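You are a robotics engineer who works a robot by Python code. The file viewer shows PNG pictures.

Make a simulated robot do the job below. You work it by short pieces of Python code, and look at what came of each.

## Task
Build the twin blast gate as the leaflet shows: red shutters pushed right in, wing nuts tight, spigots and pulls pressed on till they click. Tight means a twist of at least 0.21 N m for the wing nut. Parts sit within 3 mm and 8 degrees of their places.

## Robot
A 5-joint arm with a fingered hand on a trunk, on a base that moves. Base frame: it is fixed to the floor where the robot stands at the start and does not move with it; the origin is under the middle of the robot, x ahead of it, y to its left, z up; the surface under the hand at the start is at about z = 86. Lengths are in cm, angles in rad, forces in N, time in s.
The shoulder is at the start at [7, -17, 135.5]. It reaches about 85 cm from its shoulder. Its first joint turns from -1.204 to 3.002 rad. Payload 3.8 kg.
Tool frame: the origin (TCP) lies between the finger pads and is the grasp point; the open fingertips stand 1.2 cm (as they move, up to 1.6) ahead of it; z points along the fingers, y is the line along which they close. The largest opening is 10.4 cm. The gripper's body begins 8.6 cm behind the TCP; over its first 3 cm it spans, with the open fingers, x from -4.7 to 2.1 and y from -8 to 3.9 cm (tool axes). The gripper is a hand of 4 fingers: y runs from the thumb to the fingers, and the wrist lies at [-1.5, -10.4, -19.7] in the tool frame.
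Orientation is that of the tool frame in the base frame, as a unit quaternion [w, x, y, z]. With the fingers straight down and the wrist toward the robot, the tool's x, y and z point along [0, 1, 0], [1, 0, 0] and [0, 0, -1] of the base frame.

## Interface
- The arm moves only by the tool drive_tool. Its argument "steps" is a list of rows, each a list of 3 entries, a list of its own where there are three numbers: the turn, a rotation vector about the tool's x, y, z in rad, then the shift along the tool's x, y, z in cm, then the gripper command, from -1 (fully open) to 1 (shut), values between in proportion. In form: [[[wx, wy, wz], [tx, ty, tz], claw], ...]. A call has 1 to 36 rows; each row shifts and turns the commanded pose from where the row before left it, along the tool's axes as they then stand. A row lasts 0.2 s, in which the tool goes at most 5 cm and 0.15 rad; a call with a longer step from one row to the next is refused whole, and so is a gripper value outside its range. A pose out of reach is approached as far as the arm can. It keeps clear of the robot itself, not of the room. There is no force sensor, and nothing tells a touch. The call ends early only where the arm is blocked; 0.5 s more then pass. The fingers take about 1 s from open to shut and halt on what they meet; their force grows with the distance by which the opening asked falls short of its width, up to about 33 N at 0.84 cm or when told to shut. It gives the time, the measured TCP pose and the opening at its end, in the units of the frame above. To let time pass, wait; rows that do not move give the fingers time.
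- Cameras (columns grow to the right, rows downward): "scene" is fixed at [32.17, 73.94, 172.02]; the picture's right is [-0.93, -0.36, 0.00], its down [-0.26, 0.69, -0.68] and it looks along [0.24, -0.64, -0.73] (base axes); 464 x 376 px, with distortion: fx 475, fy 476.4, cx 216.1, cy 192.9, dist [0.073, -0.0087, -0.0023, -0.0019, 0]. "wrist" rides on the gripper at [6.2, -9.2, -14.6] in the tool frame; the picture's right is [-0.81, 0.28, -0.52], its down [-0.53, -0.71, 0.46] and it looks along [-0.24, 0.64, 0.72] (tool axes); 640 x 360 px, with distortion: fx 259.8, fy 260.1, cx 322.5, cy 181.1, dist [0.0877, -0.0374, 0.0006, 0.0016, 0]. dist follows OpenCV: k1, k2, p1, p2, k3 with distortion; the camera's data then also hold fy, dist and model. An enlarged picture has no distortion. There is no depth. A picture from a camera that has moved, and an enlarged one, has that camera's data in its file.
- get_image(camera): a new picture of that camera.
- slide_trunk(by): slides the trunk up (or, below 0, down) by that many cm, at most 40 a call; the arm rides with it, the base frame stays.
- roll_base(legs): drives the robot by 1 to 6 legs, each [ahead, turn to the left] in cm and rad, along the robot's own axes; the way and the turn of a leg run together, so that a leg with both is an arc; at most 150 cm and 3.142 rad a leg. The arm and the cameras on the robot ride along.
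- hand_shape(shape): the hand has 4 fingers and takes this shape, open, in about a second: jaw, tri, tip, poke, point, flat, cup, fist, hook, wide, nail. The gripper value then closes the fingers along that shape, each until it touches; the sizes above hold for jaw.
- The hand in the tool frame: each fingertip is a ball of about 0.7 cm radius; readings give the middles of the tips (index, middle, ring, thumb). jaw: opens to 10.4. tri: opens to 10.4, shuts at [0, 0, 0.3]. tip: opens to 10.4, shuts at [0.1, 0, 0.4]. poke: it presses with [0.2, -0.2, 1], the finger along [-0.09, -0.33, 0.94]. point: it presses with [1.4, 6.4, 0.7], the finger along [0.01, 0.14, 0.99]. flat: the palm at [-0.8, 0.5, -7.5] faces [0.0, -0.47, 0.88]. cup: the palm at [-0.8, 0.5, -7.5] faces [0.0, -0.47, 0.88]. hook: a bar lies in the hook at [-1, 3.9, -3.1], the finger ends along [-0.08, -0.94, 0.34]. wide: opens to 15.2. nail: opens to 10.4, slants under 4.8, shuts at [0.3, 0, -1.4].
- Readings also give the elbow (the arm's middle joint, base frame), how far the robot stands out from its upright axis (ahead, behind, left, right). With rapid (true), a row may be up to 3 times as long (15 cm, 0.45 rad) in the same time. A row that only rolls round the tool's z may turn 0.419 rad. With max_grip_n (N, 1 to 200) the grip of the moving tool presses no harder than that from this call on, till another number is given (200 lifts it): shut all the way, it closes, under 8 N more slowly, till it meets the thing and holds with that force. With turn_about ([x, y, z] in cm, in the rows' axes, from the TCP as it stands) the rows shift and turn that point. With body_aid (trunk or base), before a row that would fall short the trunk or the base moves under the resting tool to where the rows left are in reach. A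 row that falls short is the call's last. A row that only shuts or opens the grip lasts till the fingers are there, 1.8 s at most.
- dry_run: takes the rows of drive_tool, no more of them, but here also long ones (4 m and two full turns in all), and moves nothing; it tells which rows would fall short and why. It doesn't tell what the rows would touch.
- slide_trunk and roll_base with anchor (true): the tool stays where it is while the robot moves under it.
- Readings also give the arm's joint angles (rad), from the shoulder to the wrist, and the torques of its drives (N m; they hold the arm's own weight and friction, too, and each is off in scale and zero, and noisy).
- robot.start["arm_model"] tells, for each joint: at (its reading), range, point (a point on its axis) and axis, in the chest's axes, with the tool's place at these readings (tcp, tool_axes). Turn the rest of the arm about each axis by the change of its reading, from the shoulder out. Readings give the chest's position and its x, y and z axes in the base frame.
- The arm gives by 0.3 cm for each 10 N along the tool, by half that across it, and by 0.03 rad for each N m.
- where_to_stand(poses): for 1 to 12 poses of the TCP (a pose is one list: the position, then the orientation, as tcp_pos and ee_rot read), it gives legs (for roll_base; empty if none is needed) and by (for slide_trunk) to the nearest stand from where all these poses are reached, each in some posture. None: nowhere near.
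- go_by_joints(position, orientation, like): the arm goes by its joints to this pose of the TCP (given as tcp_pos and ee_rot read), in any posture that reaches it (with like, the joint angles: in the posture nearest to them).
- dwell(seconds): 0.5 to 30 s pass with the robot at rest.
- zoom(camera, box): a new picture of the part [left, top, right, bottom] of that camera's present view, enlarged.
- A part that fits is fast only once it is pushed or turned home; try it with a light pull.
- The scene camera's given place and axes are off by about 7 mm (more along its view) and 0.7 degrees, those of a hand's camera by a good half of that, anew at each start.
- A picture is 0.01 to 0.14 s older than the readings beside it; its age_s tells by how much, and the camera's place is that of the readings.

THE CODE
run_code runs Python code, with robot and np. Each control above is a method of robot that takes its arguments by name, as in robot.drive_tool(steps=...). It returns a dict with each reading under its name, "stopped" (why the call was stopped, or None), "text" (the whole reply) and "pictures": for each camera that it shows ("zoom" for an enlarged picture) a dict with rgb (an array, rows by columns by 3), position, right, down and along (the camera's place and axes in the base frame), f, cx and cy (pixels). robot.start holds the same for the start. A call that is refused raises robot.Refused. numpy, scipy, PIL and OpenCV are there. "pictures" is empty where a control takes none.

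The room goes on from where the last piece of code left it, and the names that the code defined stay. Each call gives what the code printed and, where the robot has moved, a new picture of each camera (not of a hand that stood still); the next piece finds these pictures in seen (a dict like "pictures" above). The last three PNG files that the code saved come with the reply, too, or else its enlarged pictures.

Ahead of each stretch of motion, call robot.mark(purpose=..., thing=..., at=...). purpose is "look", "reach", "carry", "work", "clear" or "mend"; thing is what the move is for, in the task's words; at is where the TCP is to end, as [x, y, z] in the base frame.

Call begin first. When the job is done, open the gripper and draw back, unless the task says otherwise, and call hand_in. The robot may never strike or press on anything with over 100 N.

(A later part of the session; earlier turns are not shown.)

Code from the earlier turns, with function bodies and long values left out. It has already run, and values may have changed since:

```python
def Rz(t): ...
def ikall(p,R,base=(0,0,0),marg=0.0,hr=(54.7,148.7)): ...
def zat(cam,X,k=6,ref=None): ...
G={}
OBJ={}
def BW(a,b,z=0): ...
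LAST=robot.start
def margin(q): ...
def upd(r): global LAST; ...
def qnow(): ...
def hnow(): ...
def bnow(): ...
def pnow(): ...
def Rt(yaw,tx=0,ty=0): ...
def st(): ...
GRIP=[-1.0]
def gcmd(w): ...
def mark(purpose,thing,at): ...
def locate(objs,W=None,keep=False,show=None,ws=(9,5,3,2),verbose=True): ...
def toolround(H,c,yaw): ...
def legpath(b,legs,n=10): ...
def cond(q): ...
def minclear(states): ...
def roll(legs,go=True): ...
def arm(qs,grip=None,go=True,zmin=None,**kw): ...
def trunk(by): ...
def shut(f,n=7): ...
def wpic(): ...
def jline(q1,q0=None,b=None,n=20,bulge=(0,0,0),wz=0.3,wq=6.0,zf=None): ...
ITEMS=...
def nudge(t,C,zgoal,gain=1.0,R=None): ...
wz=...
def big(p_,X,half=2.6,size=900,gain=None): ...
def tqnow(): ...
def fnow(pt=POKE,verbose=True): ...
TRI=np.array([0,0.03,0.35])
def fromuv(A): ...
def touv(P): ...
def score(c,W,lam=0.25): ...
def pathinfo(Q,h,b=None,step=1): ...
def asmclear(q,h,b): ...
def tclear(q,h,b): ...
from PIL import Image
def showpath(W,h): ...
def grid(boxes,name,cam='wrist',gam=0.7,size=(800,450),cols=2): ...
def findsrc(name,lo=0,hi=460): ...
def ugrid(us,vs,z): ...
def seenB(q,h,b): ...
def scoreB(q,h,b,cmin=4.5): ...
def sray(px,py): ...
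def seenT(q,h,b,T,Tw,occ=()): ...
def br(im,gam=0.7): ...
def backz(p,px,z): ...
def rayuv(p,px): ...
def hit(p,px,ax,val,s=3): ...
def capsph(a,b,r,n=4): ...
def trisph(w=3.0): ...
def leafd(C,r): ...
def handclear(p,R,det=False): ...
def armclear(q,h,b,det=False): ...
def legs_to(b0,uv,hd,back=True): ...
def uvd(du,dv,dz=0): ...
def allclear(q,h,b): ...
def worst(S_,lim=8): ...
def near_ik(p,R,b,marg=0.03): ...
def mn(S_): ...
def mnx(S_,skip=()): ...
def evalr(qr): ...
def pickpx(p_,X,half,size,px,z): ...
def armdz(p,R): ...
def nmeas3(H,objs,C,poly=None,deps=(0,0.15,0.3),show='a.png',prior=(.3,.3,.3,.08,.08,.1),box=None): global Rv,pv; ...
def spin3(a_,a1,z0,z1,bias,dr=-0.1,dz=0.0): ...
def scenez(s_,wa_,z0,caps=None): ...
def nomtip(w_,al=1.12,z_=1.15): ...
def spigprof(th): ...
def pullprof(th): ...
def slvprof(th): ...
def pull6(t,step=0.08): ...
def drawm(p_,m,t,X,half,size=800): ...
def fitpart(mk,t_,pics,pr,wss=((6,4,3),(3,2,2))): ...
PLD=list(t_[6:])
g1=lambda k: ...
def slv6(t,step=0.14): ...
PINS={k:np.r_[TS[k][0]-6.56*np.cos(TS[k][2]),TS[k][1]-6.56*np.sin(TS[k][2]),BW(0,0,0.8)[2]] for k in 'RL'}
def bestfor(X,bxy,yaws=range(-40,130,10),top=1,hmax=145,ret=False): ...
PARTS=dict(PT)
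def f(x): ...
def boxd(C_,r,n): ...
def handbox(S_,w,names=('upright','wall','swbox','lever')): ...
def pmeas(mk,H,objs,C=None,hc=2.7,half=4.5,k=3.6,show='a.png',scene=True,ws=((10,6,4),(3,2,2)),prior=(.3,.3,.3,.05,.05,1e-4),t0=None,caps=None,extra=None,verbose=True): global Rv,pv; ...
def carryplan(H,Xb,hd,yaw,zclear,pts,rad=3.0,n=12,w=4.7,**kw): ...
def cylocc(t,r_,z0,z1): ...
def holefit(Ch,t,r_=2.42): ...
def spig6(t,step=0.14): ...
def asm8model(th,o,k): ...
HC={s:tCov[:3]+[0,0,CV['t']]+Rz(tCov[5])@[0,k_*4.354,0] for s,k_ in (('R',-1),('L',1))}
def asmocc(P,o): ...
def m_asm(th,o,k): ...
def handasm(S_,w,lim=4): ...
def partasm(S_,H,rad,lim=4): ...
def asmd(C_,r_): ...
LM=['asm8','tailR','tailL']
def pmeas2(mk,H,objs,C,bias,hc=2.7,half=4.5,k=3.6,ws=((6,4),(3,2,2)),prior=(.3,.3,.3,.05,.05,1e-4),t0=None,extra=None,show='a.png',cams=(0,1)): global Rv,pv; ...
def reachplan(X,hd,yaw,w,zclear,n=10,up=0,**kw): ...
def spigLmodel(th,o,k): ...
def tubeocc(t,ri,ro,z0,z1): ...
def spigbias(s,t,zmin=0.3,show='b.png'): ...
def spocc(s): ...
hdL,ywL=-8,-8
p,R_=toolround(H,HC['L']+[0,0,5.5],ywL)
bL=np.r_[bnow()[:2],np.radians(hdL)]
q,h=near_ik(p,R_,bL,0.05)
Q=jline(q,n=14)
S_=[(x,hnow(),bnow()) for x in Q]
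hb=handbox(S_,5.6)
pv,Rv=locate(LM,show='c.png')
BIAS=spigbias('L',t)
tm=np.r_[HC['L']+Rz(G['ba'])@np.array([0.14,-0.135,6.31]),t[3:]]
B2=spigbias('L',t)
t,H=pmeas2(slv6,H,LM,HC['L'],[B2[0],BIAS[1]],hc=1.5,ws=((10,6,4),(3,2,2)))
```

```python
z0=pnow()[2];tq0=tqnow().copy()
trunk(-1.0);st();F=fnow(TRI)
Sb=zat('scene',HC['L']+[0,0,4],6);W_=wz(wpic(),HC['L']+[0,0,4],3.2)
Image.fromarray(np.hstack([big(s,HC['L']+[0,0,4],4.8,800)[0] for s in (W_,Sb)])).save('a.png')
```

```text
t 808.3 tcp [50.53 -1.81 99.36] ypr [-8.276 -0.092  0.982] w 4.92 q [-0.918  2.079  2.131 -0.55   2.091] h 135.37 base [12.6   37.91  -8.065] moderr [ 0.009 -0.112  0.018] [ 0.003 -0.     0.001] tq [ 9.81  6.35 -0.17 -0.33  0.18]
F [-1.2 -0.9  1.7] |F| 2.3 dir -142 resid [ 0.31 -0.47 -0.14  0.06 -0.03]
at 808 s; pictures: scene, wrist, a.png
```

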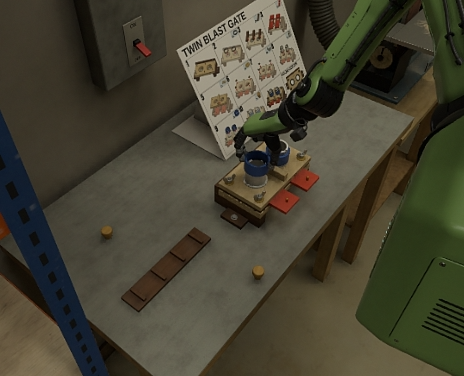

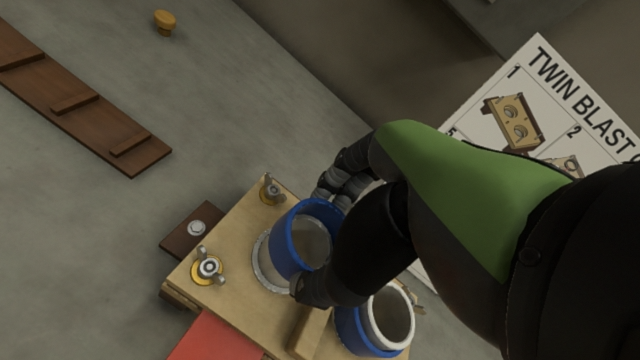

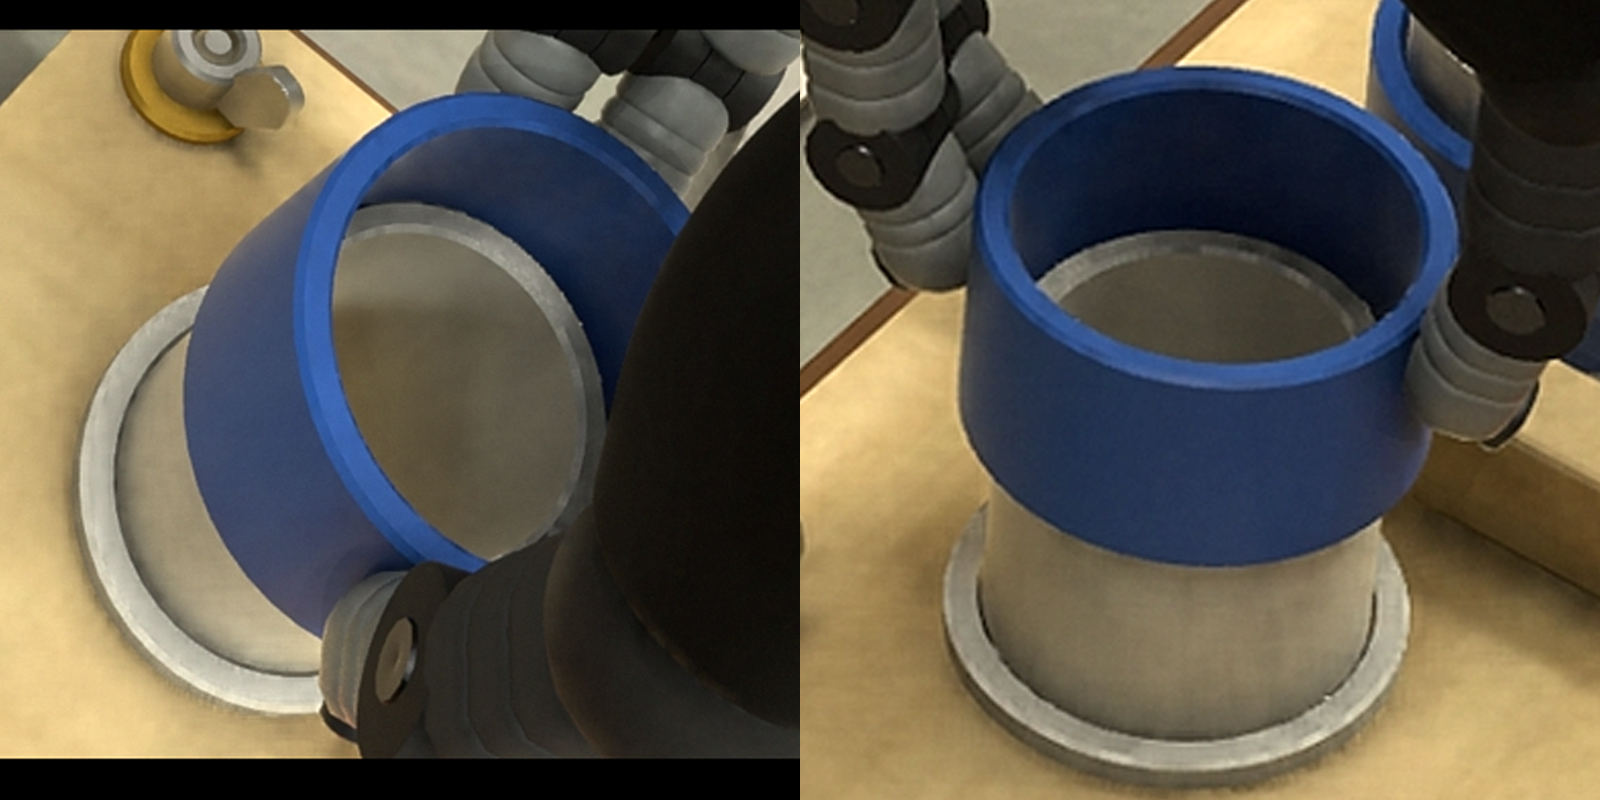

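```python
trunk(-3.45);st();F=fnow(TRI)
Sb=zat('scene',HC['L']+[0,0,2],6);W_=wz(wpic(),HC['L']+[0,0,2],2.6)
Image.fromarray(np.hstack([big(s,HC['L']+[0,0,2],5.5,800)[0] for s in (W_,Sb)])).save('a.png')
```

```text
t 809.3 tcp [50.62 -1.61 95.99] ypr [-8.352 -0.351  0.757] w 4.98 q [-0.916  2.084  2.131 -0.55   2.094] h 131.81 base [12.71  37.92  -8.065] moderr [-0.158  0.054  0.081] [-0.    -0.002 -0.002] tq [ 8.02  6.16 -0.14 -0.1   0.17]
F [ 0.4 -0.3 -4.6] |F| 4.6 dir -37 resid [ 0.22 -0.26 -0.11  0.05 -0.02]
at 809 s; pictures: scene, wrist, a.png
```

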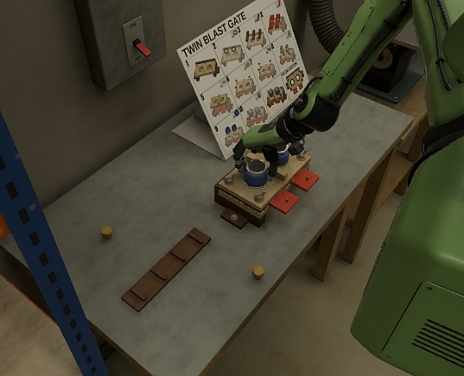

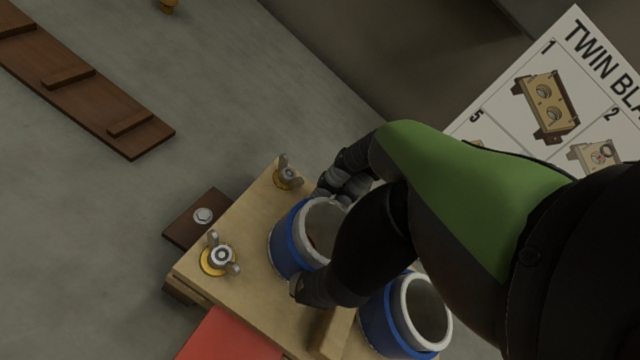

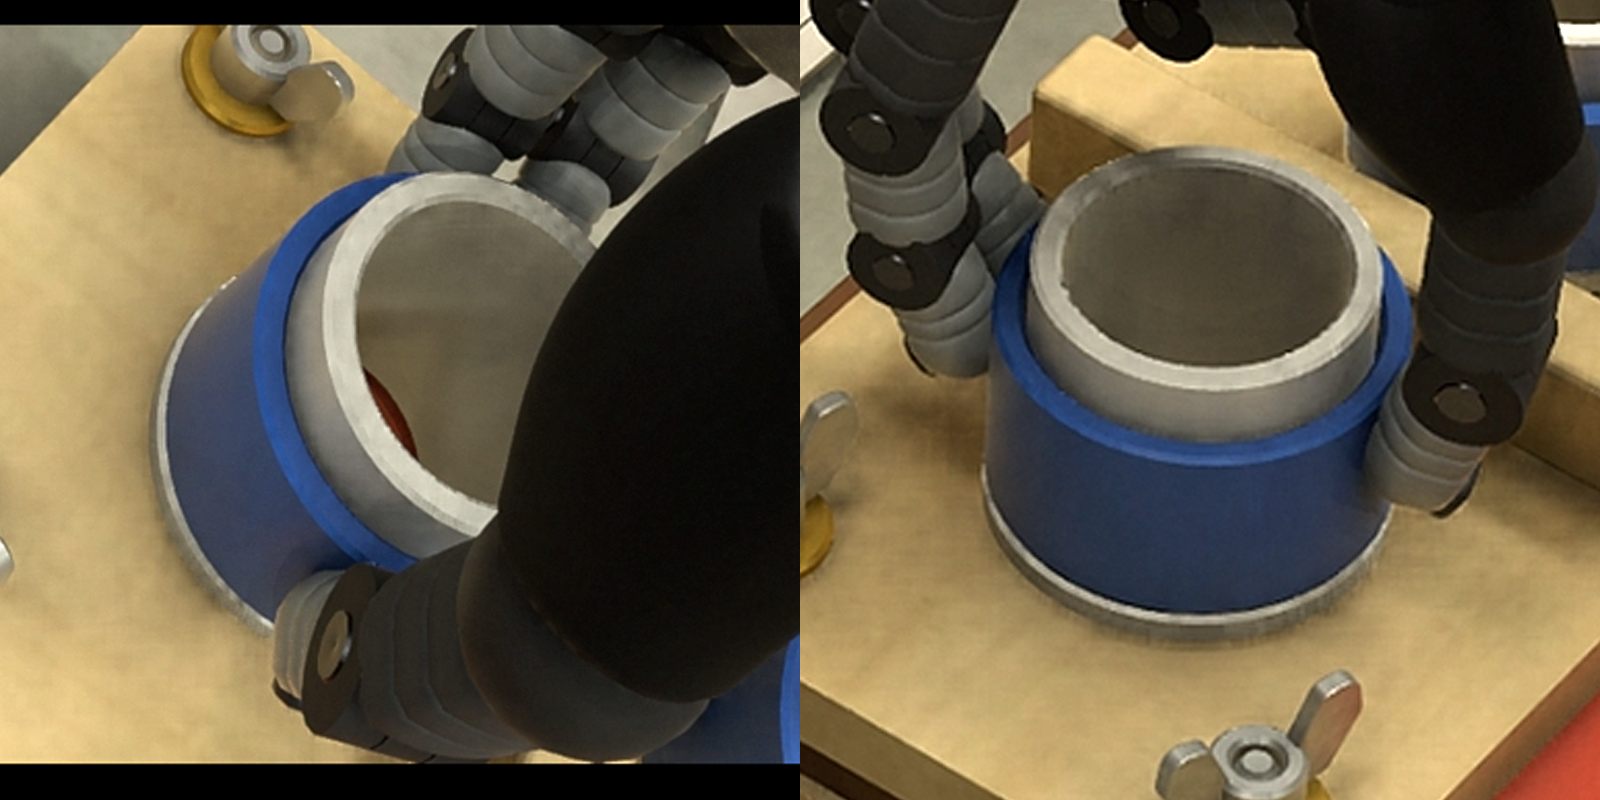

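```python
print({s:(Rz(G['ba']).T@(PINS[s]-BW(0,0,0))).round(2) for s in 'RL'},PLD,PARTS['pull1'],PARTS['pull2']);print(findsrc('pullprof',0,560))
for s in 'RL':
    X=PINS[s]+[0,0,2.05]
    for yw in range(-20,100,10):
        best=None
        for hd in np.arange(-30,40,2.5):
            b=np.r_[bnow()[:2],np.radians(hd)];R_=Rt(yw)
            for q,h in ikall(X-R_@TRI,R_,b,marg=0.05,hr=(100,145)):
                s_,c=cond(q);sc=6*max(0,0.2-margin(q))/0.2+max(0,s_-0.7)*2+max(0,c-4)*0.4
                if best is None or sc<best[0]: best=(sc,hd,q,h,b)
        if best: 
            S_=[(best[2],best[3],best[4])];print(s,yw,round(best[0],2),best[1],best[2].round(2),round(best[3],1),np.round(cond(best[2]),1),handasm(S_,2.4,2.5),handasm(S_,3.6,2.5),round(minclear(S_)[0],1))
```

```text
{'R': array([-8.75, -4.55,  0.8 ]), 'L': array([-8.74,  4.2 ,  0.8 ])} [np.float64(1.2464903369951912), np.float64(2.5314514129702905), np.float64(1.5328536099384122), np.float64(0.8052988467089942), np.float64(1.0114501315522613), np.float64(0.30906684883593977)] [77.919 20.403 85.886  0.     0.     0.   ] [43.166 18.474 85.879  0.     0.     0.   ]
(527, 'def pullprof(th):\n    rh,ht,zh,rs,zs,c=th[6:12] if len(th)>6 else PLD\n    return [(0.32,0),(rs-0.05,0),(rs,0.05),(rs,zs-0.04),(rs-0.04,zs),(rh,zh),(rh,ht-c),(rh-0.076*c,ht-0.617*c),(rh-0.293*c,ht-0.293*c),(rh-0.617*c,ht-0.076*c),(rh-c,ht),(0,ht),(0,0.9),(0.32,0.9)]')
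R -20 0.25 -27.5 [-0.86  2.32  2.23 -0.55  2.22] 125.8 [0.6 4.6] {'cover': 0.3, 'bar': 2.0, 'tails': 1.3, 'nuts': 1.0, 'spigR': 0.3} {'cover': -0.0, 'bar': 2.0, 'tails': 1.3, 'nuts': 0.7, 'spigR': -0.3} 18.8
R -10 0.14 -22.5 [-0.87  2.04  2.16 -0.44  1.87] 129.3 [0.6 4.4] {'cover': 0.2, 'bar': 1.6, 'tails': 1.3, 'nuts': 1.3, 'spigR': 0.3} {'cover': -0.0, 'bar': 1.4, 'tails': 1.3, 'nuts': 1.2, 'spigR': -0.3} 18.7
R 0 0.05 -15.0 [-0.92  1.72  2.02 -0.29  1.51] 135.3 [0.7 3.7] {'cover': 0.2, 'bar': 1.3, 'tails': 1.3, 'nuts': 1.8, 'spigR': 0.3} {'cover': -0.0, 'bar': 0.9, 'tails': 1.3, 'nuts': 1.8, 'spigR': -0.3} 18.7
R 10 0.05 -12.5 [-0.94  1.66  1.92 -0.11  1.34] 137.2 [0.7 3.2] {'cover': 0.2, 'bar': 1.1, 'tails': 1.3, 'nuts': 2.0, 'spigR': 0.5} {'cover': -0.0, 'bar': 0.6, 'tails': 1.3, 'nuts': 2.0, 'spigR': 0.1} 18.8
R 20 0.14 -15.0 [-0.94  1.78  1.89  0.04  1.29] 135.1 [0.8 2.9] {'cover': 0.2, 'bar': 1.1, 'tails': 1.3, 'nuts': 2.1, 'spigR': 0.5} {'cover': -0.0, 'bar': 0.5, 'tails': 1.3, 'nuts': 2.1, 'spigR': 0.5} 19.0
R 30 0.24 -15.0 [-0.95  1.84  1.83  0.19  1.19] 134.7 [0.8 2.9] {'cover': 0.3, 'bar': 1.2, 'tails': 1.3, 'nuts': 2.1, 'spigR': 0.5} {'cover': 0.0, 'bar': 0.8, 'tails': 1.3, 'nuts': 2.1, 'spigR': 0.5} 19.4
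R 40 0.48 -17.5 [-0.94  1.97  1.8   0.35  1.14] 132.0 [0.9 2.9] {'cover': 0.4, 'bar': 1.1, 'tails': 1.3, 'nuts': 2.1, 'spigR': 0.7} {'cover': 0.2, 'bar': 0.6, 'tails': 1.3, 'nuts': 2.1, 'spigR': 0.7} 19.8
R 50 0.7 -17.5 [-0.95  2.03  1.75  0.49  1.04] 131.2 [1.  2.9] {'cover': 0.6, 'bar': 1.1, 'tails': 1.3, 'nuts': 2.2, 'spigR': 1.0} {'cover': 0.4, 'bar': 0.6, 'tails': 1.3, 'nuts': 2.2, 'spigR': 1.0} 20.4
R 60 1.18 -20.0 [-0.93  2.16  1.72  0.64  0.98] 128.0 [1.3 3.2] {'cover': 0.8, 'bar': 1.2, 'tails': 1.3, 'nuts': 2.4, 'spigR': 1.6} {'cover': 0.7, 'bar': 0.8, 'tails': 1.3, 'nuts': 2.4, 'spigR': 1.6} 21.0
R 70 1.41 -20.0 [-0.95  2.23  1.67  0.77  0.87] 127.3 [1.4 3.3] {'cover': 1.1, 'bar': 1.5, 'tails': 1.3, 'nuts': 2.1, 'spigR': 1.8} {'cover': 1.1, 'bar': 1.2, 'tails': 1.3, 'nuts': 2.0, 'spigR': 1.8} 21.7
R 80 2.55 -22.5 [-0.91  2.36  1.64  0.92  0.8 ] 123.4 [1.9 4.2] {'cover': 1.4, 'bar': 1.8, 'tails': 1.3, 'nuts': 1.7, 'spigR': 1.8} {'cover': 1.5, 'bar': 1.8, 'tails': 1.3, 'nuts': 1.4, 'spigR': 1.8} 22.4
R 90 4.34 -20.0 [-1.04  2.37  1.56  0.95  0.62] 127.4 [1.5 3.4] {'cover': 1.4, 'bar': 2.3, 'tails': 1.3, 'nuts': 1.3, 'spigR': 1.9} {'cover': 1.2, 'bar': 2.3, 'tails': 1.3, 'nuts': 1.0, 'spigR': 1.9} 22.3
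L -20 3.43 -2.5 [-0.92  1.41  2.3  -0.91  1.66] 136.2 [ 1.1 10.4] {'cover': 0.3, 'bar': 1.5, 'tails': 1.3, 'nuts': 1.4, 'spigL': 0.3} {'cover': -0.0, 'bar': 1.4, 'tails': 1.3, 'nuts': 1.2, 'spigL': -0.3} 19.4
L -10 1.45 -7.5 [-0.93  1.65  2.31 -0.76  1.68] 133.7 [0.9 6.7] {'cover': 0.2, 'bar': 1.9, 'tails': 1.3, 'nuts': 1.1, 'spigL': 0.3} {'cover': -0.0, 'bar': 2.0, 'tails': 1.3, 'nuts': 0.8, 'spigL': -0.3} 19.4
L 0 0.67 -7.5 [-0.93  1.61  2.23 -0.58  1.51] 135.0 [0.8 5.3] {'cover': 0.2, 'bar': 2.3, 'tails': 1.3, 'nuts': 0.9, 'spigL': 0.3} {'cover': -0.0, 'bar': 2.3, 'tails': 1.3, 'nuts': 0.4, 'spigL': -0.3} 19.7
L 10 0.16 -7.5 [-0.94  1.63  2.16 -0.41  1.38] 135.8 [0.7 4.3] {'cover': 0.2, 'bar': 2.4, 'tails': 1.3, 'nuts': 0.7, 'spigL': 0.6} {'cover': -0.0, 'bar': 2.4, 'tails': 1.3, 'nuts': 0.3, 'spigL': 0.1} 20.0
L 20 0.02 -10.0 [-0.93  1.76  2.13 -0.25  1.34] 134.3 [0.7 3.8] {'cover': 0.2, 'bar': 2.4, 'tails': 1.3, 'nuts': 0.8, 'spigL': 0.5} {'cover': -0.0, 'bar': 2.4, 'tails': 1.3, 'nuts': 0.4, 'spigL': 0.5} 20.5
L 30 0.05 -10.0 [-0.95  1.81  2.07 -0.09  1.24] 134.4 [0.7 3.4] {'cover': 0.3, 'bar': 2.4, 'tails': 1.3, 'nuts': 0.8, 'spigL': 0.5} {'cover': 0.0, 'bar': 2.4, 'tails': 1.3, 'nuts': 0.4, 'spigL': 0.5} 21.1
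L 40 0.25 -12.5 [-0.93  1.94  2.04  0.07  1.19] 132.2 [0.8 3.3] {'cover': 0.4, 'tails': 1.3, 'nuts': 0.7, 'spigL': 0.7} {'cover': 0.2, 'tails': 1.3, 'nuts': 0.3, 'spigL': 0.7} 21.7
L 50 0.37 -12.5 [-0.94  2.01  1.99  0.21  1.1 ] 131.8 [0.9 3.1] {'cover': 0.6, 'tails': 1.3, 'nuts': 0.8, 'spigL': 1.1} {'cover': 0.4, 'tails': 1.3, 'nuts': 0.4, 'spigL': 1.1} 22.4
L 60 0.52 -12.5 [-0.95  2.07  1.94  0.35  1.01] 131.2 [1. 3.] {'cover': 0.8, 'tails': 1.3, 'nuts': 1.0, 'spigL': 1.6} {'cover': 0.7, 'tails': 1.3, 'nuts': 0.6, 'spigL': 1.6} 23.1
L 70 1.07 -15.0 [-0.91  2.21  1.91  0.5   0.96] 127.9 [1.2 3.5] {'cover': 1.1, 'bar': 2.3, 'tails': 1.3, 'nuts': 1.3, 'spigL': 1.7} {'cover': 1.1, 'bar': 2.2, 'tails': 1.3, 'nuts': 1.0, 'spigL': 1.7} 23.4
L 80 1.32 -15.0 [-0.93  2.29  1.87  0.62  0.85] 127.3 [1.4 3.6] {'cover': 1.4, 'bar': 1.9, 'tails': 1.3, 'nuts': 1.7, 'spigL': 1.8} {'cover': 1.5, 'bar': 1.7, 'tails': 1.3, 'nuts': 1.6, 'spigL': 1.8} 22.9
L 90 1.65 -15.0 [-0.96  2.36  1.82  0.72  0.74] 127.0 [1.5 3.8] {'cover': 1.4, 'bar': 1.5, 'tails': 1.3, 'nuts': 2.0, 'spigL': 1.9} {'cover': 1.2, 'bar': 1.2, 'tails': 1.3, 'nuts': 2.0, 'spigL': 1.9} 22.6
at 809 s; pictures: none, as the robot has not moved
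```

```python
XP=PARTS['pull1'][:3]+[0,0,2.0];print(touv(XP))
for o in bestfor(XP,bnow()[:2],top=12,yaws=range(-10,110,10)): print(round(o[0],2),round(o[1]),o[2],o[3].round(2),round(o[4],1),np.round(cond(o[3]),2),minclear([(o[3],o[4],o[5])]))
Q,h,hh,legs=reachplan(XP,24,30,4.4,93,up=4.6,n=10)
```

```text
[[45.273 36.096 87.886]]
0.0 49 40 [-0.91  1.4   1.31  0.17  1.52] 136.0 [0.69 2.98] (np.float64(14.086776062426418), 'wall')
0.0 49 50 [-0.93  1.43  1.24  0.34  1.42] 134.9 [0.65 3.07] (np.float64(13.224069463499294), 'swbox')
0.0 49 60 [-0.95  1.47  1.18  0.51  1.32] 133.5 [0.63 3.19] (np.float64(11.457799700637782), 'swbox')
0.0 54 40 [-0.89  1.27  1.19  0.23  1.46] 138.8 [0.62 2.96] (np.float64(14.085643893502885), 'wall')
0.0 54 50 [-0.91  1.31  1.14  0.39  1.36] 137.4 [0.66 3.07] (np.float64(13.223552956090973), 'swbox')
0.02 54 30 [-0.88  1.24  1.25  0.06  1.57] 139.7 [0.71 2.96] (np.float64(13.56837289358437), 'wall')
0.06 54 60 [-0.94  1.35  1.08  0.55  1.27] 135.8 [0.73 3.21] (np.float64(11.457244772273501), 'swbox')
0.07 49 30 [-0.91  1.39  1.37 -0.    1.65] 136.6 [0.73 3.01] (np.float64(13.569543659944793), 'wall')
0.07 44 30 [-0.93  1.54  1.47 -0.04  1.73] 133.6 [0.74 3.05] (np.float64(13.570643979799458), 'wall')
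0.07 39 30 [-0.94  1.69  1.54 -0.06  1.82] 130.5 [0.74 3.09] (np.float64(13.571536986469967), 'wall')
0.08 44 40 [-0.92  1.54  1.4   0.13  1.59] 133.0 [0.74 3.02] (np.float64(14.087817924939552), 'wall')
0.08 44 50 [-0.93  1.56  1.33  0.3   1.48] 132.1 [0.74 3.09] (np.float64(13.224598533596641), 'swbox')
arm first (np.float64(6.434400610701811), 'leaflet') {'spigR': 3.8, 'spigL': 2.0} {'wall': 14.2, 'swbox': 10.6, 'lever': 8.1, 'leaf': 7.0, 'zmin': 13.6}
roll first (np.float64(13.57207153940931), 'wall') {'spigL': 1.9} {'wall': 14.4, 'zmin': 13.5}
down (np.float64(13.57207153940931), 'wall') {'pull1': 0.8} {'wall': 14.4, 'zmin': 1.2}
q [-0.88  2.18  1.66 -0.01  2.1 ] h 119.8 carry 136.4 now 131.8 [0.9 3.4]
at 809 s; pictures: none, as the robot has not moved
```

```python
for hd,yw in ((30,30),(34,30),(34,40),(39,40)):
    print(hd,yw);Q,h,hh,legs=reachplan(XP,hd,yw,4.4,93,up=4.6,n=10)
```

```text
30 30
arm first (np.float64(4.23285739708794), 'leaflet') {'bar': 3.3, 'nuts': 3.4, 'spigR': 0.7, 'spigL': 1.2} {'wall': 14.2, 'swbox': 10.7, 'lever': 9.2, 'leaf': 4.8, 'zmin': 12.2}
roll first (np.float64(10.0010849038721), 'upright') {'spigL': 1.9} {'upright': 9.6, 'wall': 14.4, 'zmin': 12.2}
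down (np.float64(13.572324079375962), 'wall') {'pull1': 0.8} {'wall': 14.4, 'zmin': 1.2}
q [-0.93  1.98  1.63 -0.06  1.98] h 124.5 carry 136.4 now 131.8 [0.8 3.2]
34 30
arm first (np.float64(3.0729380695008595), 'leaflet') {'cover': 3.1, 'bar': 2.0, 'nuts': 1.0, 'spigR': -0.8, 'spigL': 0.9} {'wall': 14.2, 'swbox': 10.9, 'lever': 10.6, 'leaf': 3.6, 'zmin': 10.1}
roll first (np.float64(5.993421847012238), 'upright') {'spigL': 1.9} {'upright': 5.6, 'wall': 14.4, 'zmin': 10.1}
down (np.float64(13.572099497997003), 'wall') {'pull1': 0.8} {'wall': 14.4, 'zmin': 1.2}
q [-0.94  1.85  1.59 -0.07  1.91] h 127.3 carry 136.4 now 131.8 [0.7 3.1]
34 40
arm first (np.float64(3.7525000061750986), 'leaflet') {'cover': 3.4, 'bar': 2.0, 'nuts': 1.3, 'spigR': -0.8, 'spigL': 0.9} {'wall': 14.3, 'swbox': 10.7, 'lever': 10.1, 'leaf': 4.4, 'zmin': 10.5}
roll first (np.float64(5.993421847012238), 'upright') {'spigL': 1.9} {'upright': 5.6, 'wall': 14.4, 'zmin': 10.5}
down (np.float64(14.089259185264526), 'wall') {'pull1': 0.8} {'wall': 14.4, 'zmin': 1.2}
q [-0.91  1.84  1.53  0.1   1.75] h 126.5 carry 136.4 now 131.8 [0.9 3.1]
39 40
arm first (np.float64(2.3390319896347695), 'leaflet') {'cover': 0.7, 'bar': 1.1, 'nuts': -0.8, 'spigR': -0.8, 'spigL': 0.4} {'wall': 14.3, 'swbox': 11.5, 'lever': 11.9, 'leaf': 2.7, 'zmin': 7.6}
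roll first (np.float64(1.0965678158478211), 'upright') {'spigL': 1.9} {'upright': 0.8, 'wall': 14.4, 'zmin': 7.6}
down (np.float64(14.088644231954996), 'wall') {'pull1': 0.8} {'wall': 14.4, 'zmin': 1.2}
q [-0.92  1.68  1.47  0.11  1.67] h 129.9 carry 136.4 now 131.8 [0.8 3.1]
at 809 s; pictures: none, as the robot has not moved
```

```python
mark('clear','sleeve',pnow()+[0,0,4.6])
GRIP[0]=gcmd(7.0);upd(robot.drive_tool(steps=[[[0,0,0],[0,0,0],gcmd(7.0)]]*2,max_grip_n=15))
trunk(4.6)
mark('reach','pull',XP+[0,0,0.35])
roll([(0,np.radians(32)-bnow()[2])])
R_=Rt(30);q,h=near_ik(XP-R_@TRI,R_,bnow(),0.06);Q=jline(q,n=8);S_=[(x,hnow(),bnow()) for x in Q];hb=handbox(S_,7);print(hb,minclear(S_));assert min(hb.values())>3
arm(Q,grip=gcmd(4.4),zmin=94);trunk(h+2.8-hnow());st()
t,_=pmeas(pull6,None,None,PARTS['pull1'][:3],hc=1.3,half=3,k=5,t0=PARTS['pull1'],prior=(.8,.8,.02,.003,.003,1e-4),scene=False,ws=((16,10,6,4),(3,2,2)));print(Rv.T@(t[:3]-pv))
```

```text
{'upright': 7.7, 'wall': 13.7, 'zmin': 11.4} (np.float64(9.076691414934695), 'upright')
t 817.7 tcp [77.8  20.51 90.98] ypr [29.9   -0.115 -0.198] w 4.36 q [-0.934  1.92   1.618 -0.073  1.948] h 128.57 base [12.67  37.91  32.039] moderr [0.016 0.013 0.146] [ 0.    -0.002 -0.   ] tq [ 8.45  8.16 -1.36 -0.26  0.19]
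fit [77.661 20.39  85.916  0.002  0.004  0.   ] n 109 med 0.18 inl 1.0
tilt [0.  0.3] off [-0.241 -0.092  0.03 ] H [-0.052 -0.04   4.972] n [109]
tips in part frame [[2.04, 2.32, 4.62], [2.95, 0.8, 4.63], [-2.61, -1.41, 4.61]]
[-0.052 -0.04   4.972]
at 818 s; pictures: scene, wrist, a.png
```

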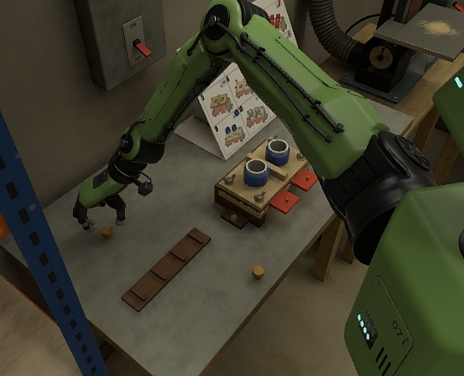

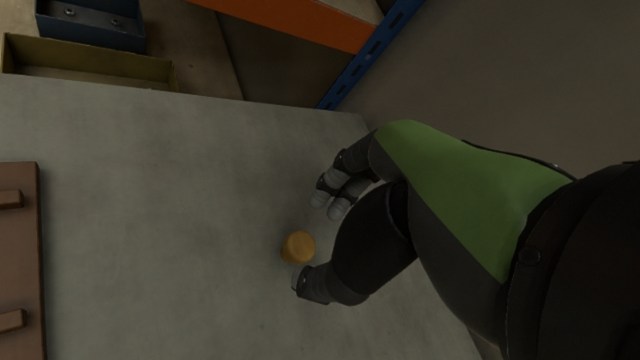

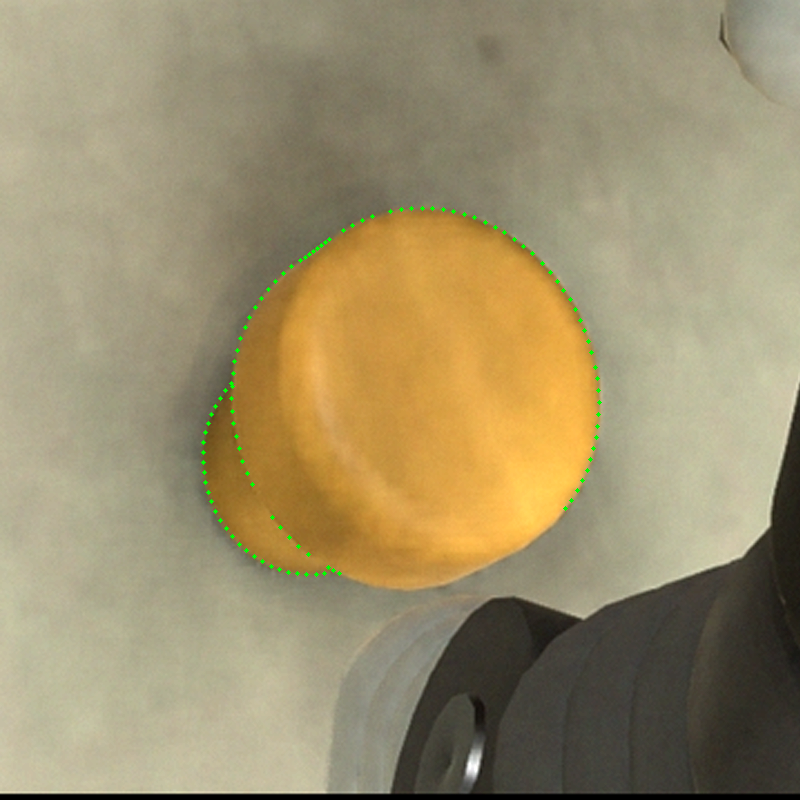

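```python
trunk(-2.65);shut(7,5);st();print(np.array(LAST['fingertips']))
t,H=pmeas(pull6,None,None,t[:3],hc=1.3,half=3,k=5,t0=t,prior=(.3,.3,.1,.08,.08,1e-4),ws=((14,8,5),(3,2,2)))
```

```text
t 821.0 tcp [77.83 20.42 88.13] ypr [29.899 -0.057 -0.099] w 1.78 q [-0.934  1.92   1.616 -0.07   1.948] h 125.89 base [12.69  37.85  32.039] moderr [ 0.003  0.008 -0.035] [ 0.001 -0.001 -0.001] tq [ 8.65  8.32 -1.54 -0.18  0.25]
[[ 0.93  1.48  0.56]
 [-0.88  1.5   0.3 ]
 [-2.43 -0.61 -6.42]
 [-0.04 -1.86  0.36]]
fit [77.88  20.235 85.823 -0.032  0.009 -0.   ] n 145 med 0.23 inl 0.86
tilt [-1.9 -0.1] off [ 0.255 -0.08  -0.093] H [-0.136 -0.011  2.42 ] n [29, 116]
tips in part frame [[0.74, 1.61, 1.92], [1.66, 0.04, 2.14], [-1.67, -0.9, 2.02]]
at 821 s; pictures: scene, wrist, a.png
```

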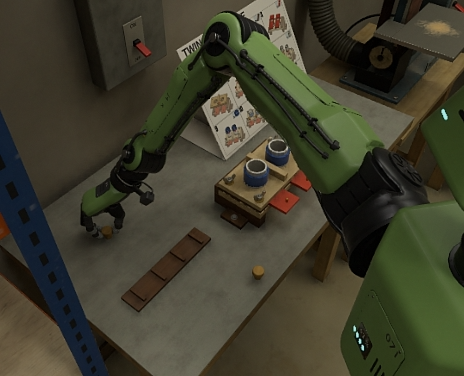

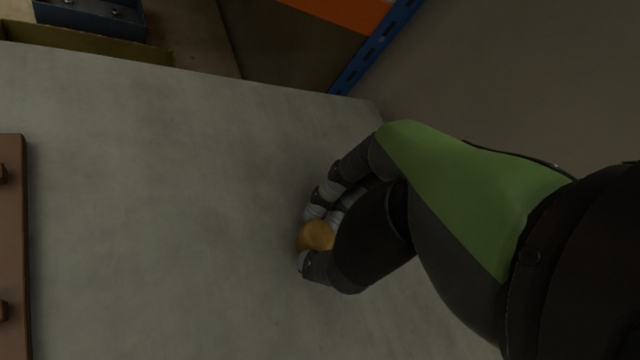

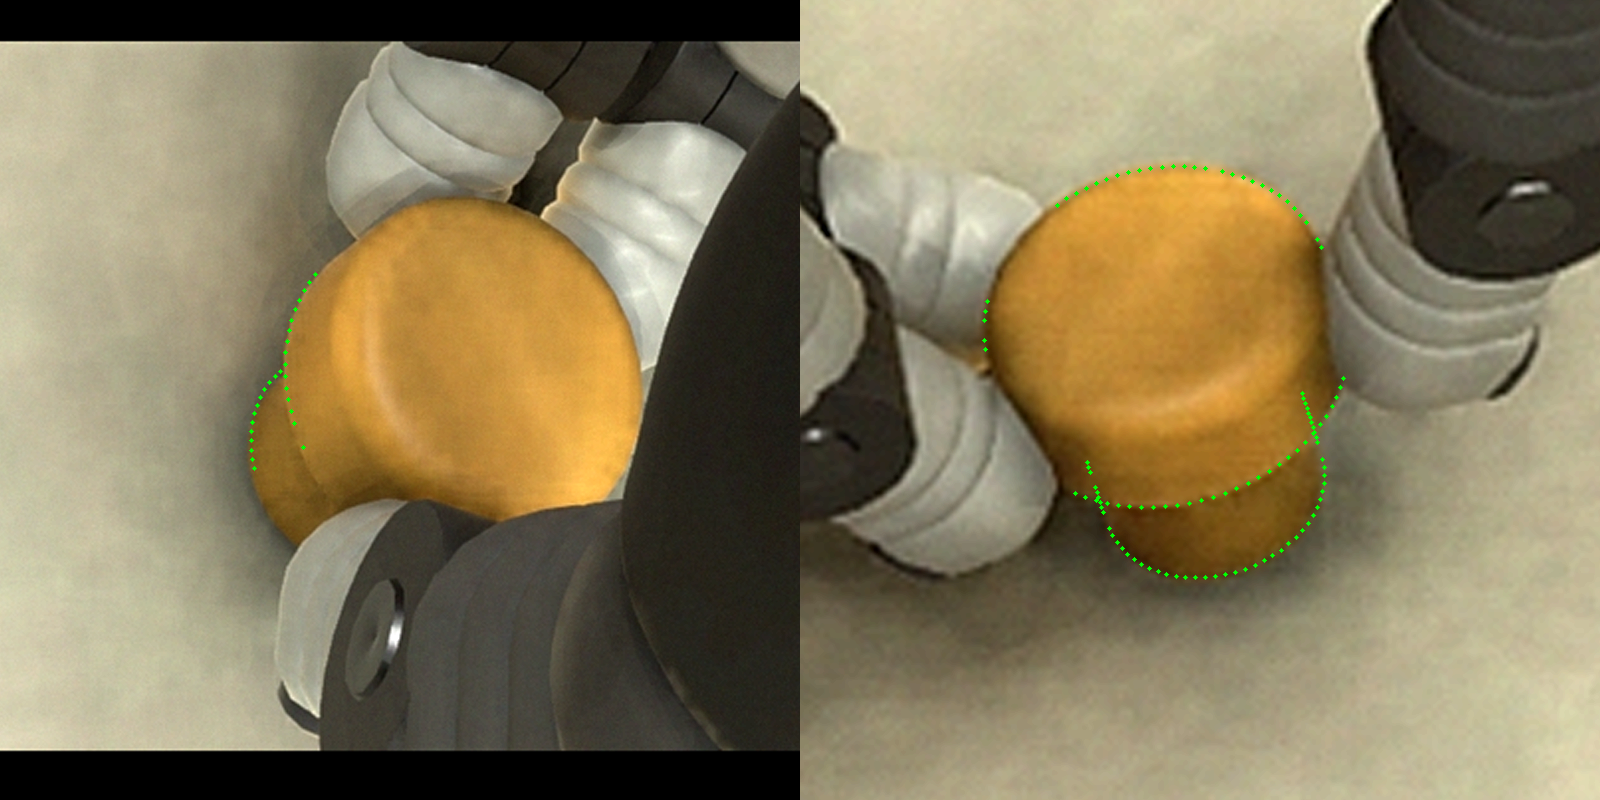

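```python
ITEMS.pop('pull1')
H=(np.array([-0.06,-0.05,2.38]),Rv.T)
def chk(H,Xb,hd,yw,zc,w,rad,dz):
    Q,h,hh,legs,p=carryplan(H,Xb,hd,yw,zc,[(0,0,0)],wz=0.2,n=12,w=w)
    b_=legpath(bnow(),legs,2)[-1]
    S_=[(x,hh,bnow()) for x in Q]+[(Q[-1],hh,bb) for bb in legpath(bnow(),legs,30)];print('  arm first',hd,yw,handasm(S_,w),partasm(S_,H,rad))
    S_=[(qnow(),hh,bb) for bb in legpath(bnow(),legs,30)]+[(x,hh,b_) for x in Q];print('  roll first',handasm(S_,w),partasm(S_,H,rad))
    S_=[(Q[-1],x,b_) for x in np.linspace(hh,h-dz,12)];print('  down',handasm(S_,w),handasm(S_,w+1.4),minclear(S_));return Q,h,hh,legs,p
for zc in (95,97,99): Q,h,hh,legs,p=chk(H,PINS['R']+[0,0,2],-17,50,zc,2.0,1.25,2.0)
```

```text
arm first (np.float64(10.683545615046734), 'upright') {'table': 8.1, 'wall': 21.3, 'leaflet': 15.6, 'asm': -2.4} {'upright': 12.4, 'zmin': 9.2}
roll first (np.float64(3.043057655459767), 'leaflet') {'table': 8.1, 'wall': 19.9, 'leaflet': 5.5, 'asm': -3.4} {'wall': 14.4, 'swbox': 10.9, 'lever': 10.8, 'leaf': 3.9, 'zmin': 9.2}
q [-0.96  2.02  1.75  0.48  1.03] h 133.7 carry 135.0 now 125.9 [1.  2.9]
  arm first -17 50 {'cover': 3.3, 'bar': 1.4, 'nuts': 1.2, 'spigR': 2.3, 'spigL': -0.8} {'cover': 2.1, 'bar': 0.2, 'tails': 3.4, 'nuts': 0.7, 'spigR': 2.6, 'spigL': 0.0}
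  roll first {'cover': 2.2, 'bar': 2.9, 'tails': 3.6, 'nuts': -0.0, 'spigR': 0.8} {'cover': 1.0, 'bar': 3.7, 'tails': 2.5, 'nuts': 0.0, 'spigR': 3.7}
  down {'cover': 0.7, 'bar': 1.1, 'tails': 1.2, 'nuts': 2.3, 'spigR': 1.1} {'cover': 0.4, 'bar': 0.6, 'tails': 1.2, 'nuts': 2.3, 'spigR': 1.1, 'spigL': 3.6} (np.float64(20.420445335559435), 'leaflet')
arm first (np.float64(10.683545615046734), 'upright') {'table': 10.1, 'wall': 21.3, 'leaflet': 15.9, 'asm': -0.4} {'upright': 12.4, 'zmin': 11.2}
roll first (np.float64(4.035908731190856), 'leaflet') {'table': 10.1, 'wall': 19.9, 'leaflet': 5.9, 'asm': -1.4} {'wall': 14.4, 'swbox': 10.7, 'lever': 9.7, 'leaf': 4.9, 'zmin': 11.2}
q [-0.96  2.02  1.75  0.48  1.03] h 133.7 carry 137.0 now 125.9 [1.  2.9]
  arm first -17 50 {'bar': 3.4, 'nuts': 3.2, 'spigR': 2.8, 'spigL': 0.8} {'bar': 2.2, 'nuts': 2.0, 'spigR': 2.6, 'spigL': 0.0}
  roll first {'nuts': 2.0, 'spigR': 2.1} {'cover': 3.0, 'nuts': 0.8, 'spigR': 3.7}
  down {'cover': 0.7, 'bar': 1.1, 'tails': 1.2, 'nuts': 2.3, 'spigR': 1.1} {'cover': 0.4, 'bar': 0.6, 'tails': 1.2, 'nuts': 2.3, 'spigR': 1.1, 'spigL': 3.6} (np.float64(20.420445335559435), 'leaflet')
arm first (np.float64(10.683545615046734), 'upright') {'table': 12.1, 'wall': 21.3, 'leaflet': 16.9, 'asm': 1.6} {'upright': 12.4, 'zmin': 13.2}
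roll first (np.float64(4.900457877212036), 'leaflet') {'table': 12.1, 'wall': 19.9, 'leaflet': 6.4, 'asm': 0.6} {'wall': 14.4, 'swbox': 10.7, 'lever': 8.9, 'leaf': 5.9, 'zmin': 13.2}
q [-0.96  2.02  1.75  0.48  1.03] h 133.7 carry 139.0 now 125.9 [1.  2.9]
  arm first -17 50 {'spigL': 2.8} {'spigR': 3.0, 'spigL': 1.6}
  roll first {'spigR': 3.2} {'nuts': 2.8, 'spigR': 3.8}
  down {'cover': 0.7, 'bar': 1.1, 'tails': 1.2, 'nuts': 2.3, 'spigR': 1.1} {'cover': 0.4, 'bar': 0.6, 'tails': 1.2, 'nuts': 2.3, 'spigR': 1.1, 'spigL': 3.6} (np.float64(20.420445335559435), 'leaflet')
at 821 s; pictures: none, as the robot has not moved
```

```python
Q,h,hh,legs,p=carryplan(H,PINS['R']+[0,0,2],-17,50,99.3,[(0,0,0)],wz=0.2,n=12,w=2.0)
mark('carry','pull',p-[0,0,2.0])
trunk(hh-hnow());arm(Q,zmin=96);roll(legs);trunk(h+1.2-hnow());st()
OCC=[cylocc(np.r_[HC[s]-[0,0,0.5],0,0,0],3.1,0,5.4) for s in 'RL']
print(findsrc('tailmodel',0,560),OBJ['tailR'])
pv,Rv=locate(LM,show='b.png')
t,H=pmeas(pull6,H,LM,PINS['R'],hc=0.3,half=3.6,k=4.5,ws=((14,8,5),(3,2,2)),prior=(.3,.3,.3,.08,.08,1e-4))
```

```text
arm first (np.float64(10.683545615046734), 'upright') {'table': 12.4, 'wall': 21.3, 'leaflet': 17.1, 'asm': 1.9} {'upright': 12.4, 'zmin': 13.5}
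roll first (np.float64(5.029772064593196), 'leaflet') {'table': 12.4, 'wall': 19.9, 'leaflet': 6.5, 'asm': 0.9} {'wall': 14.4, 'swbox': 10.7, 'lever': 8.8, 'leaf': 6.0, 'zmin': 13.5}
q [-0.96  2.02  1.75  0.48  1.03] h 133.7 carry 139.3 now 125.9 [1.  2.9]
t 830.1 tcp [39.39 -7.59 97.55] ypr [49.76  0.    0.  ] w 1.83 q [-0.956  2.018  1.747  0.489  1.035] h 134.91 base [ 12.65   37.93  -17.302] moderr [-0.04  -0.057  0.007] [-0.002  0.003 -0.   ] tq [ 8.78  6.93 -0.54  0.28  0.21]
None (<function <lambda> at 0x7f1f9a2ad1c0>, ['bx', 'by', 'bz'])
vis [39.377 -7.662 97.466] [49.76  -0.144  0.141] adj [ 1.398 -0.257  0.136  0.092  0.043 -0.063] n [('asm8', 111), ('tailR', 84), ('tailL', 86)] med 0.38 inl 0.88
fit [39.314 -7.681 95.268  0.004  0.01   0.346] n 103 med 0.19 inl 0.86
tilt [0.1 0.6] off [-0.145 -0.264  3.62 ] H [ 0.031 -0.061  2.196] n [21, 82]
tips in part frame [[0.87, 1.53, 1.79], [1.71, -0.06, 1.83], [-1.57, -0.74, 1.89]]
at 830 s; pictures: scene, wrist, b.png, a.png
```

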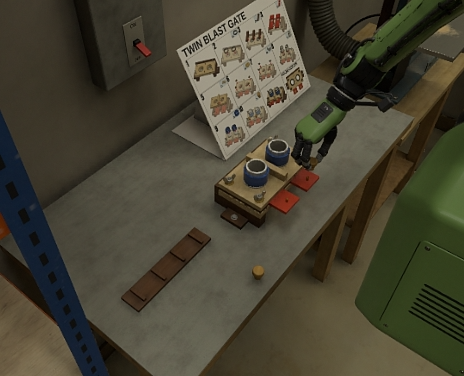

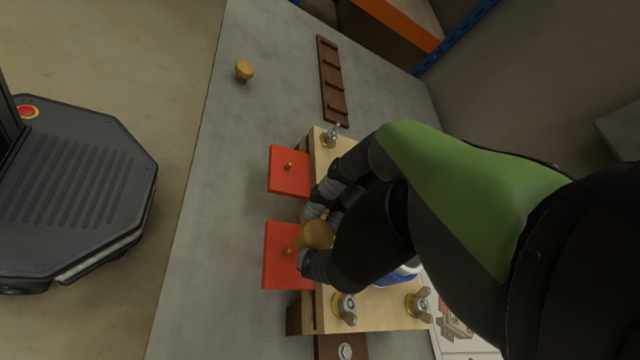

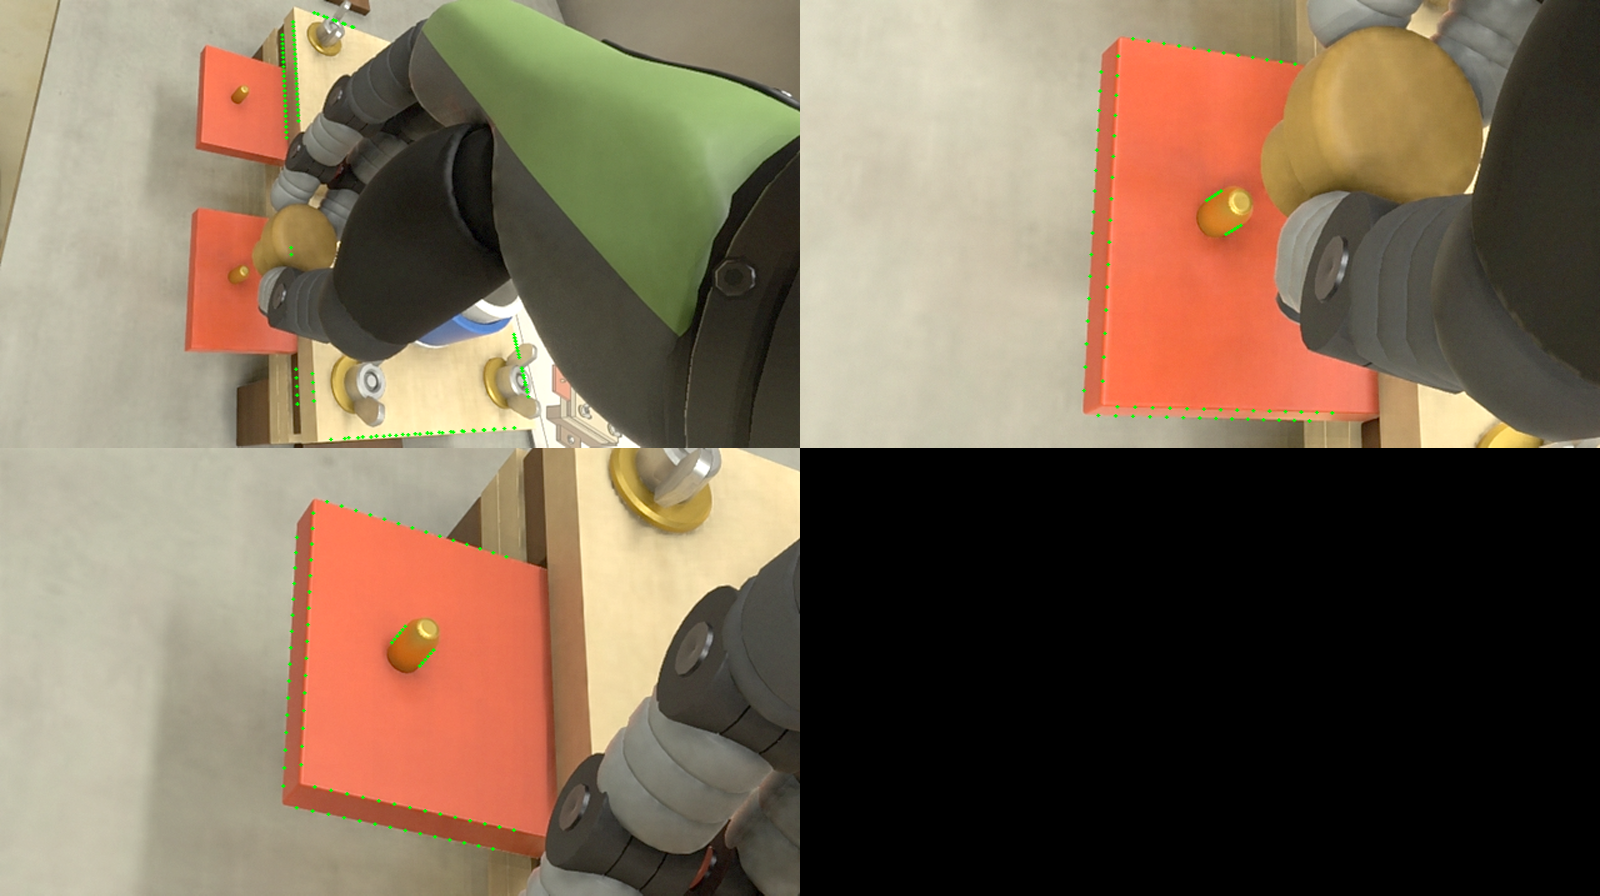

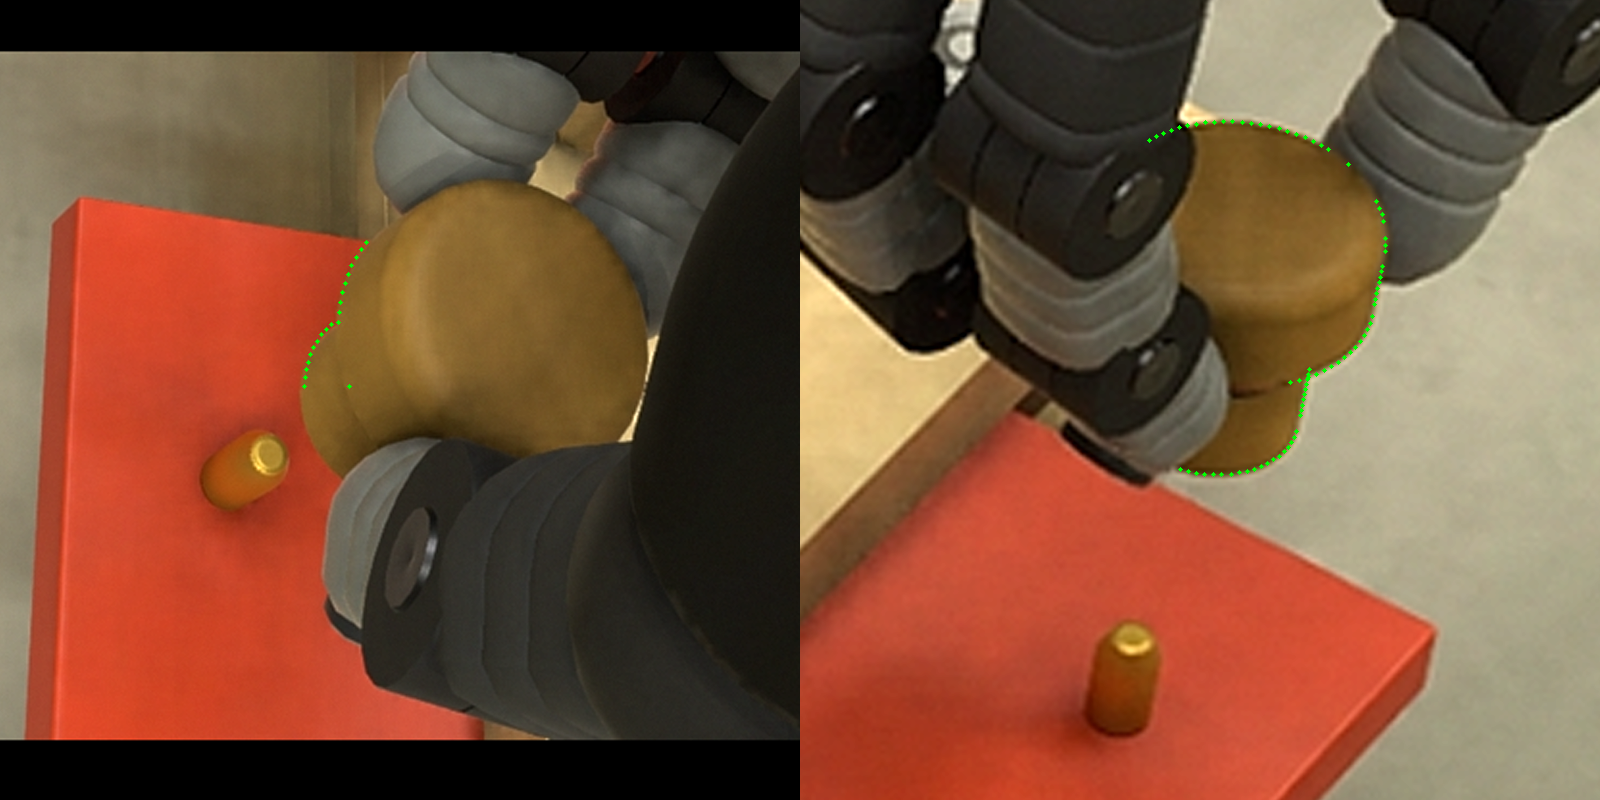

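```python
print(findsrc('fcaps',0,560)[1]);print(findsrc('revmodel',0,560)[1]);print(findsrc('pull6',0,560)[1]);print(findsrc('visible',0,560)[1])
```

```text
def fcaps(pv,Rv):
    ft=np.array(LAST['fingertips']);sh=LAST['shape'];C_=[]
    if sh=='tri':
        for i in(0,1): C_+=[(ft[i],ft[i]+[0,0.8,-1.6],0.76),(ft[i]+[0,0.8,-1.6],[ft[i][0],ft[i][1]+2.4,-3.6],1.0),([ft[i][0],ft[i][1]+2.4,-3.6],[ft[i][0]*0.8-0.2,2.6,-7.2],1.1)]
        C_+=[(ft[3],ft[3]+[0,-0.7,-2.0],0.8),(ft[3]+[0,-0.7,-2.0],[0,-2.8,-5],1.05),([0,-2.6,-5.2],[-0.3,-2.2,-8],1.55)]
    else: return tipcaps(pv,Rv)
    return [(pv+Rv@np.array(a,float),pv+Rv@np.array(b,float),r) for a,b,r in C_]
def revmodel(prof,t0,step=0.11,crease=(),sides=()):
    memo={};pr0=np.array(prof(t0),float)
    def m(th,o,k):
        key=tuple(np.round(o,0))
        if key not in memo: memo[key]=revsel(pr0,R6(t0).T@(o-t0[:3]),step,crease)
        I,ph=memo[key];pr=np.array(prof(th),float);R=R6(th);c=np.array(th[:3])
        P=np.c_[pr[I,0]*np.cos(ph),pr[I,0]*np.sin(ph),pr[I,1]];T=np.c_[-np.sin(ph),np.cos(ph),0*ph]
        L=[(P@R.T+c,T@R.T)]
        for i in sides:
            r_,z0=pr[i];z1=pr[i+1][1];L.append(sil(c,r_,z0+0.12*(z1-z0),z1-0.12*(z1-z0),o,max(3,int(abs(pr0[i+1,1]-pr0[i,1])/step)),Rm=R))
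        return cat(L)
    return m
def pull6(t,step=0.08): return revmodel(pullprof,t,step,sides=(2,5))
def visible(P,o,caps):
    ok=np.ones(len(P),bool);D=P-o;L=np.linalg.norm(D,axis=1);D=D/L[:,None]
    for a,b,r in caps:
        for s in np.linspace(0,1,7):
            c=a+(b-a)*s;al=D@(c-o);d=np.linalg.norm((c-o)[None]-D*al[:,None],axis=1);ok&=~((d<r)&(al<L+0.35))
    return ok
at 830 s; pictures: none, as the robot has not moved
```

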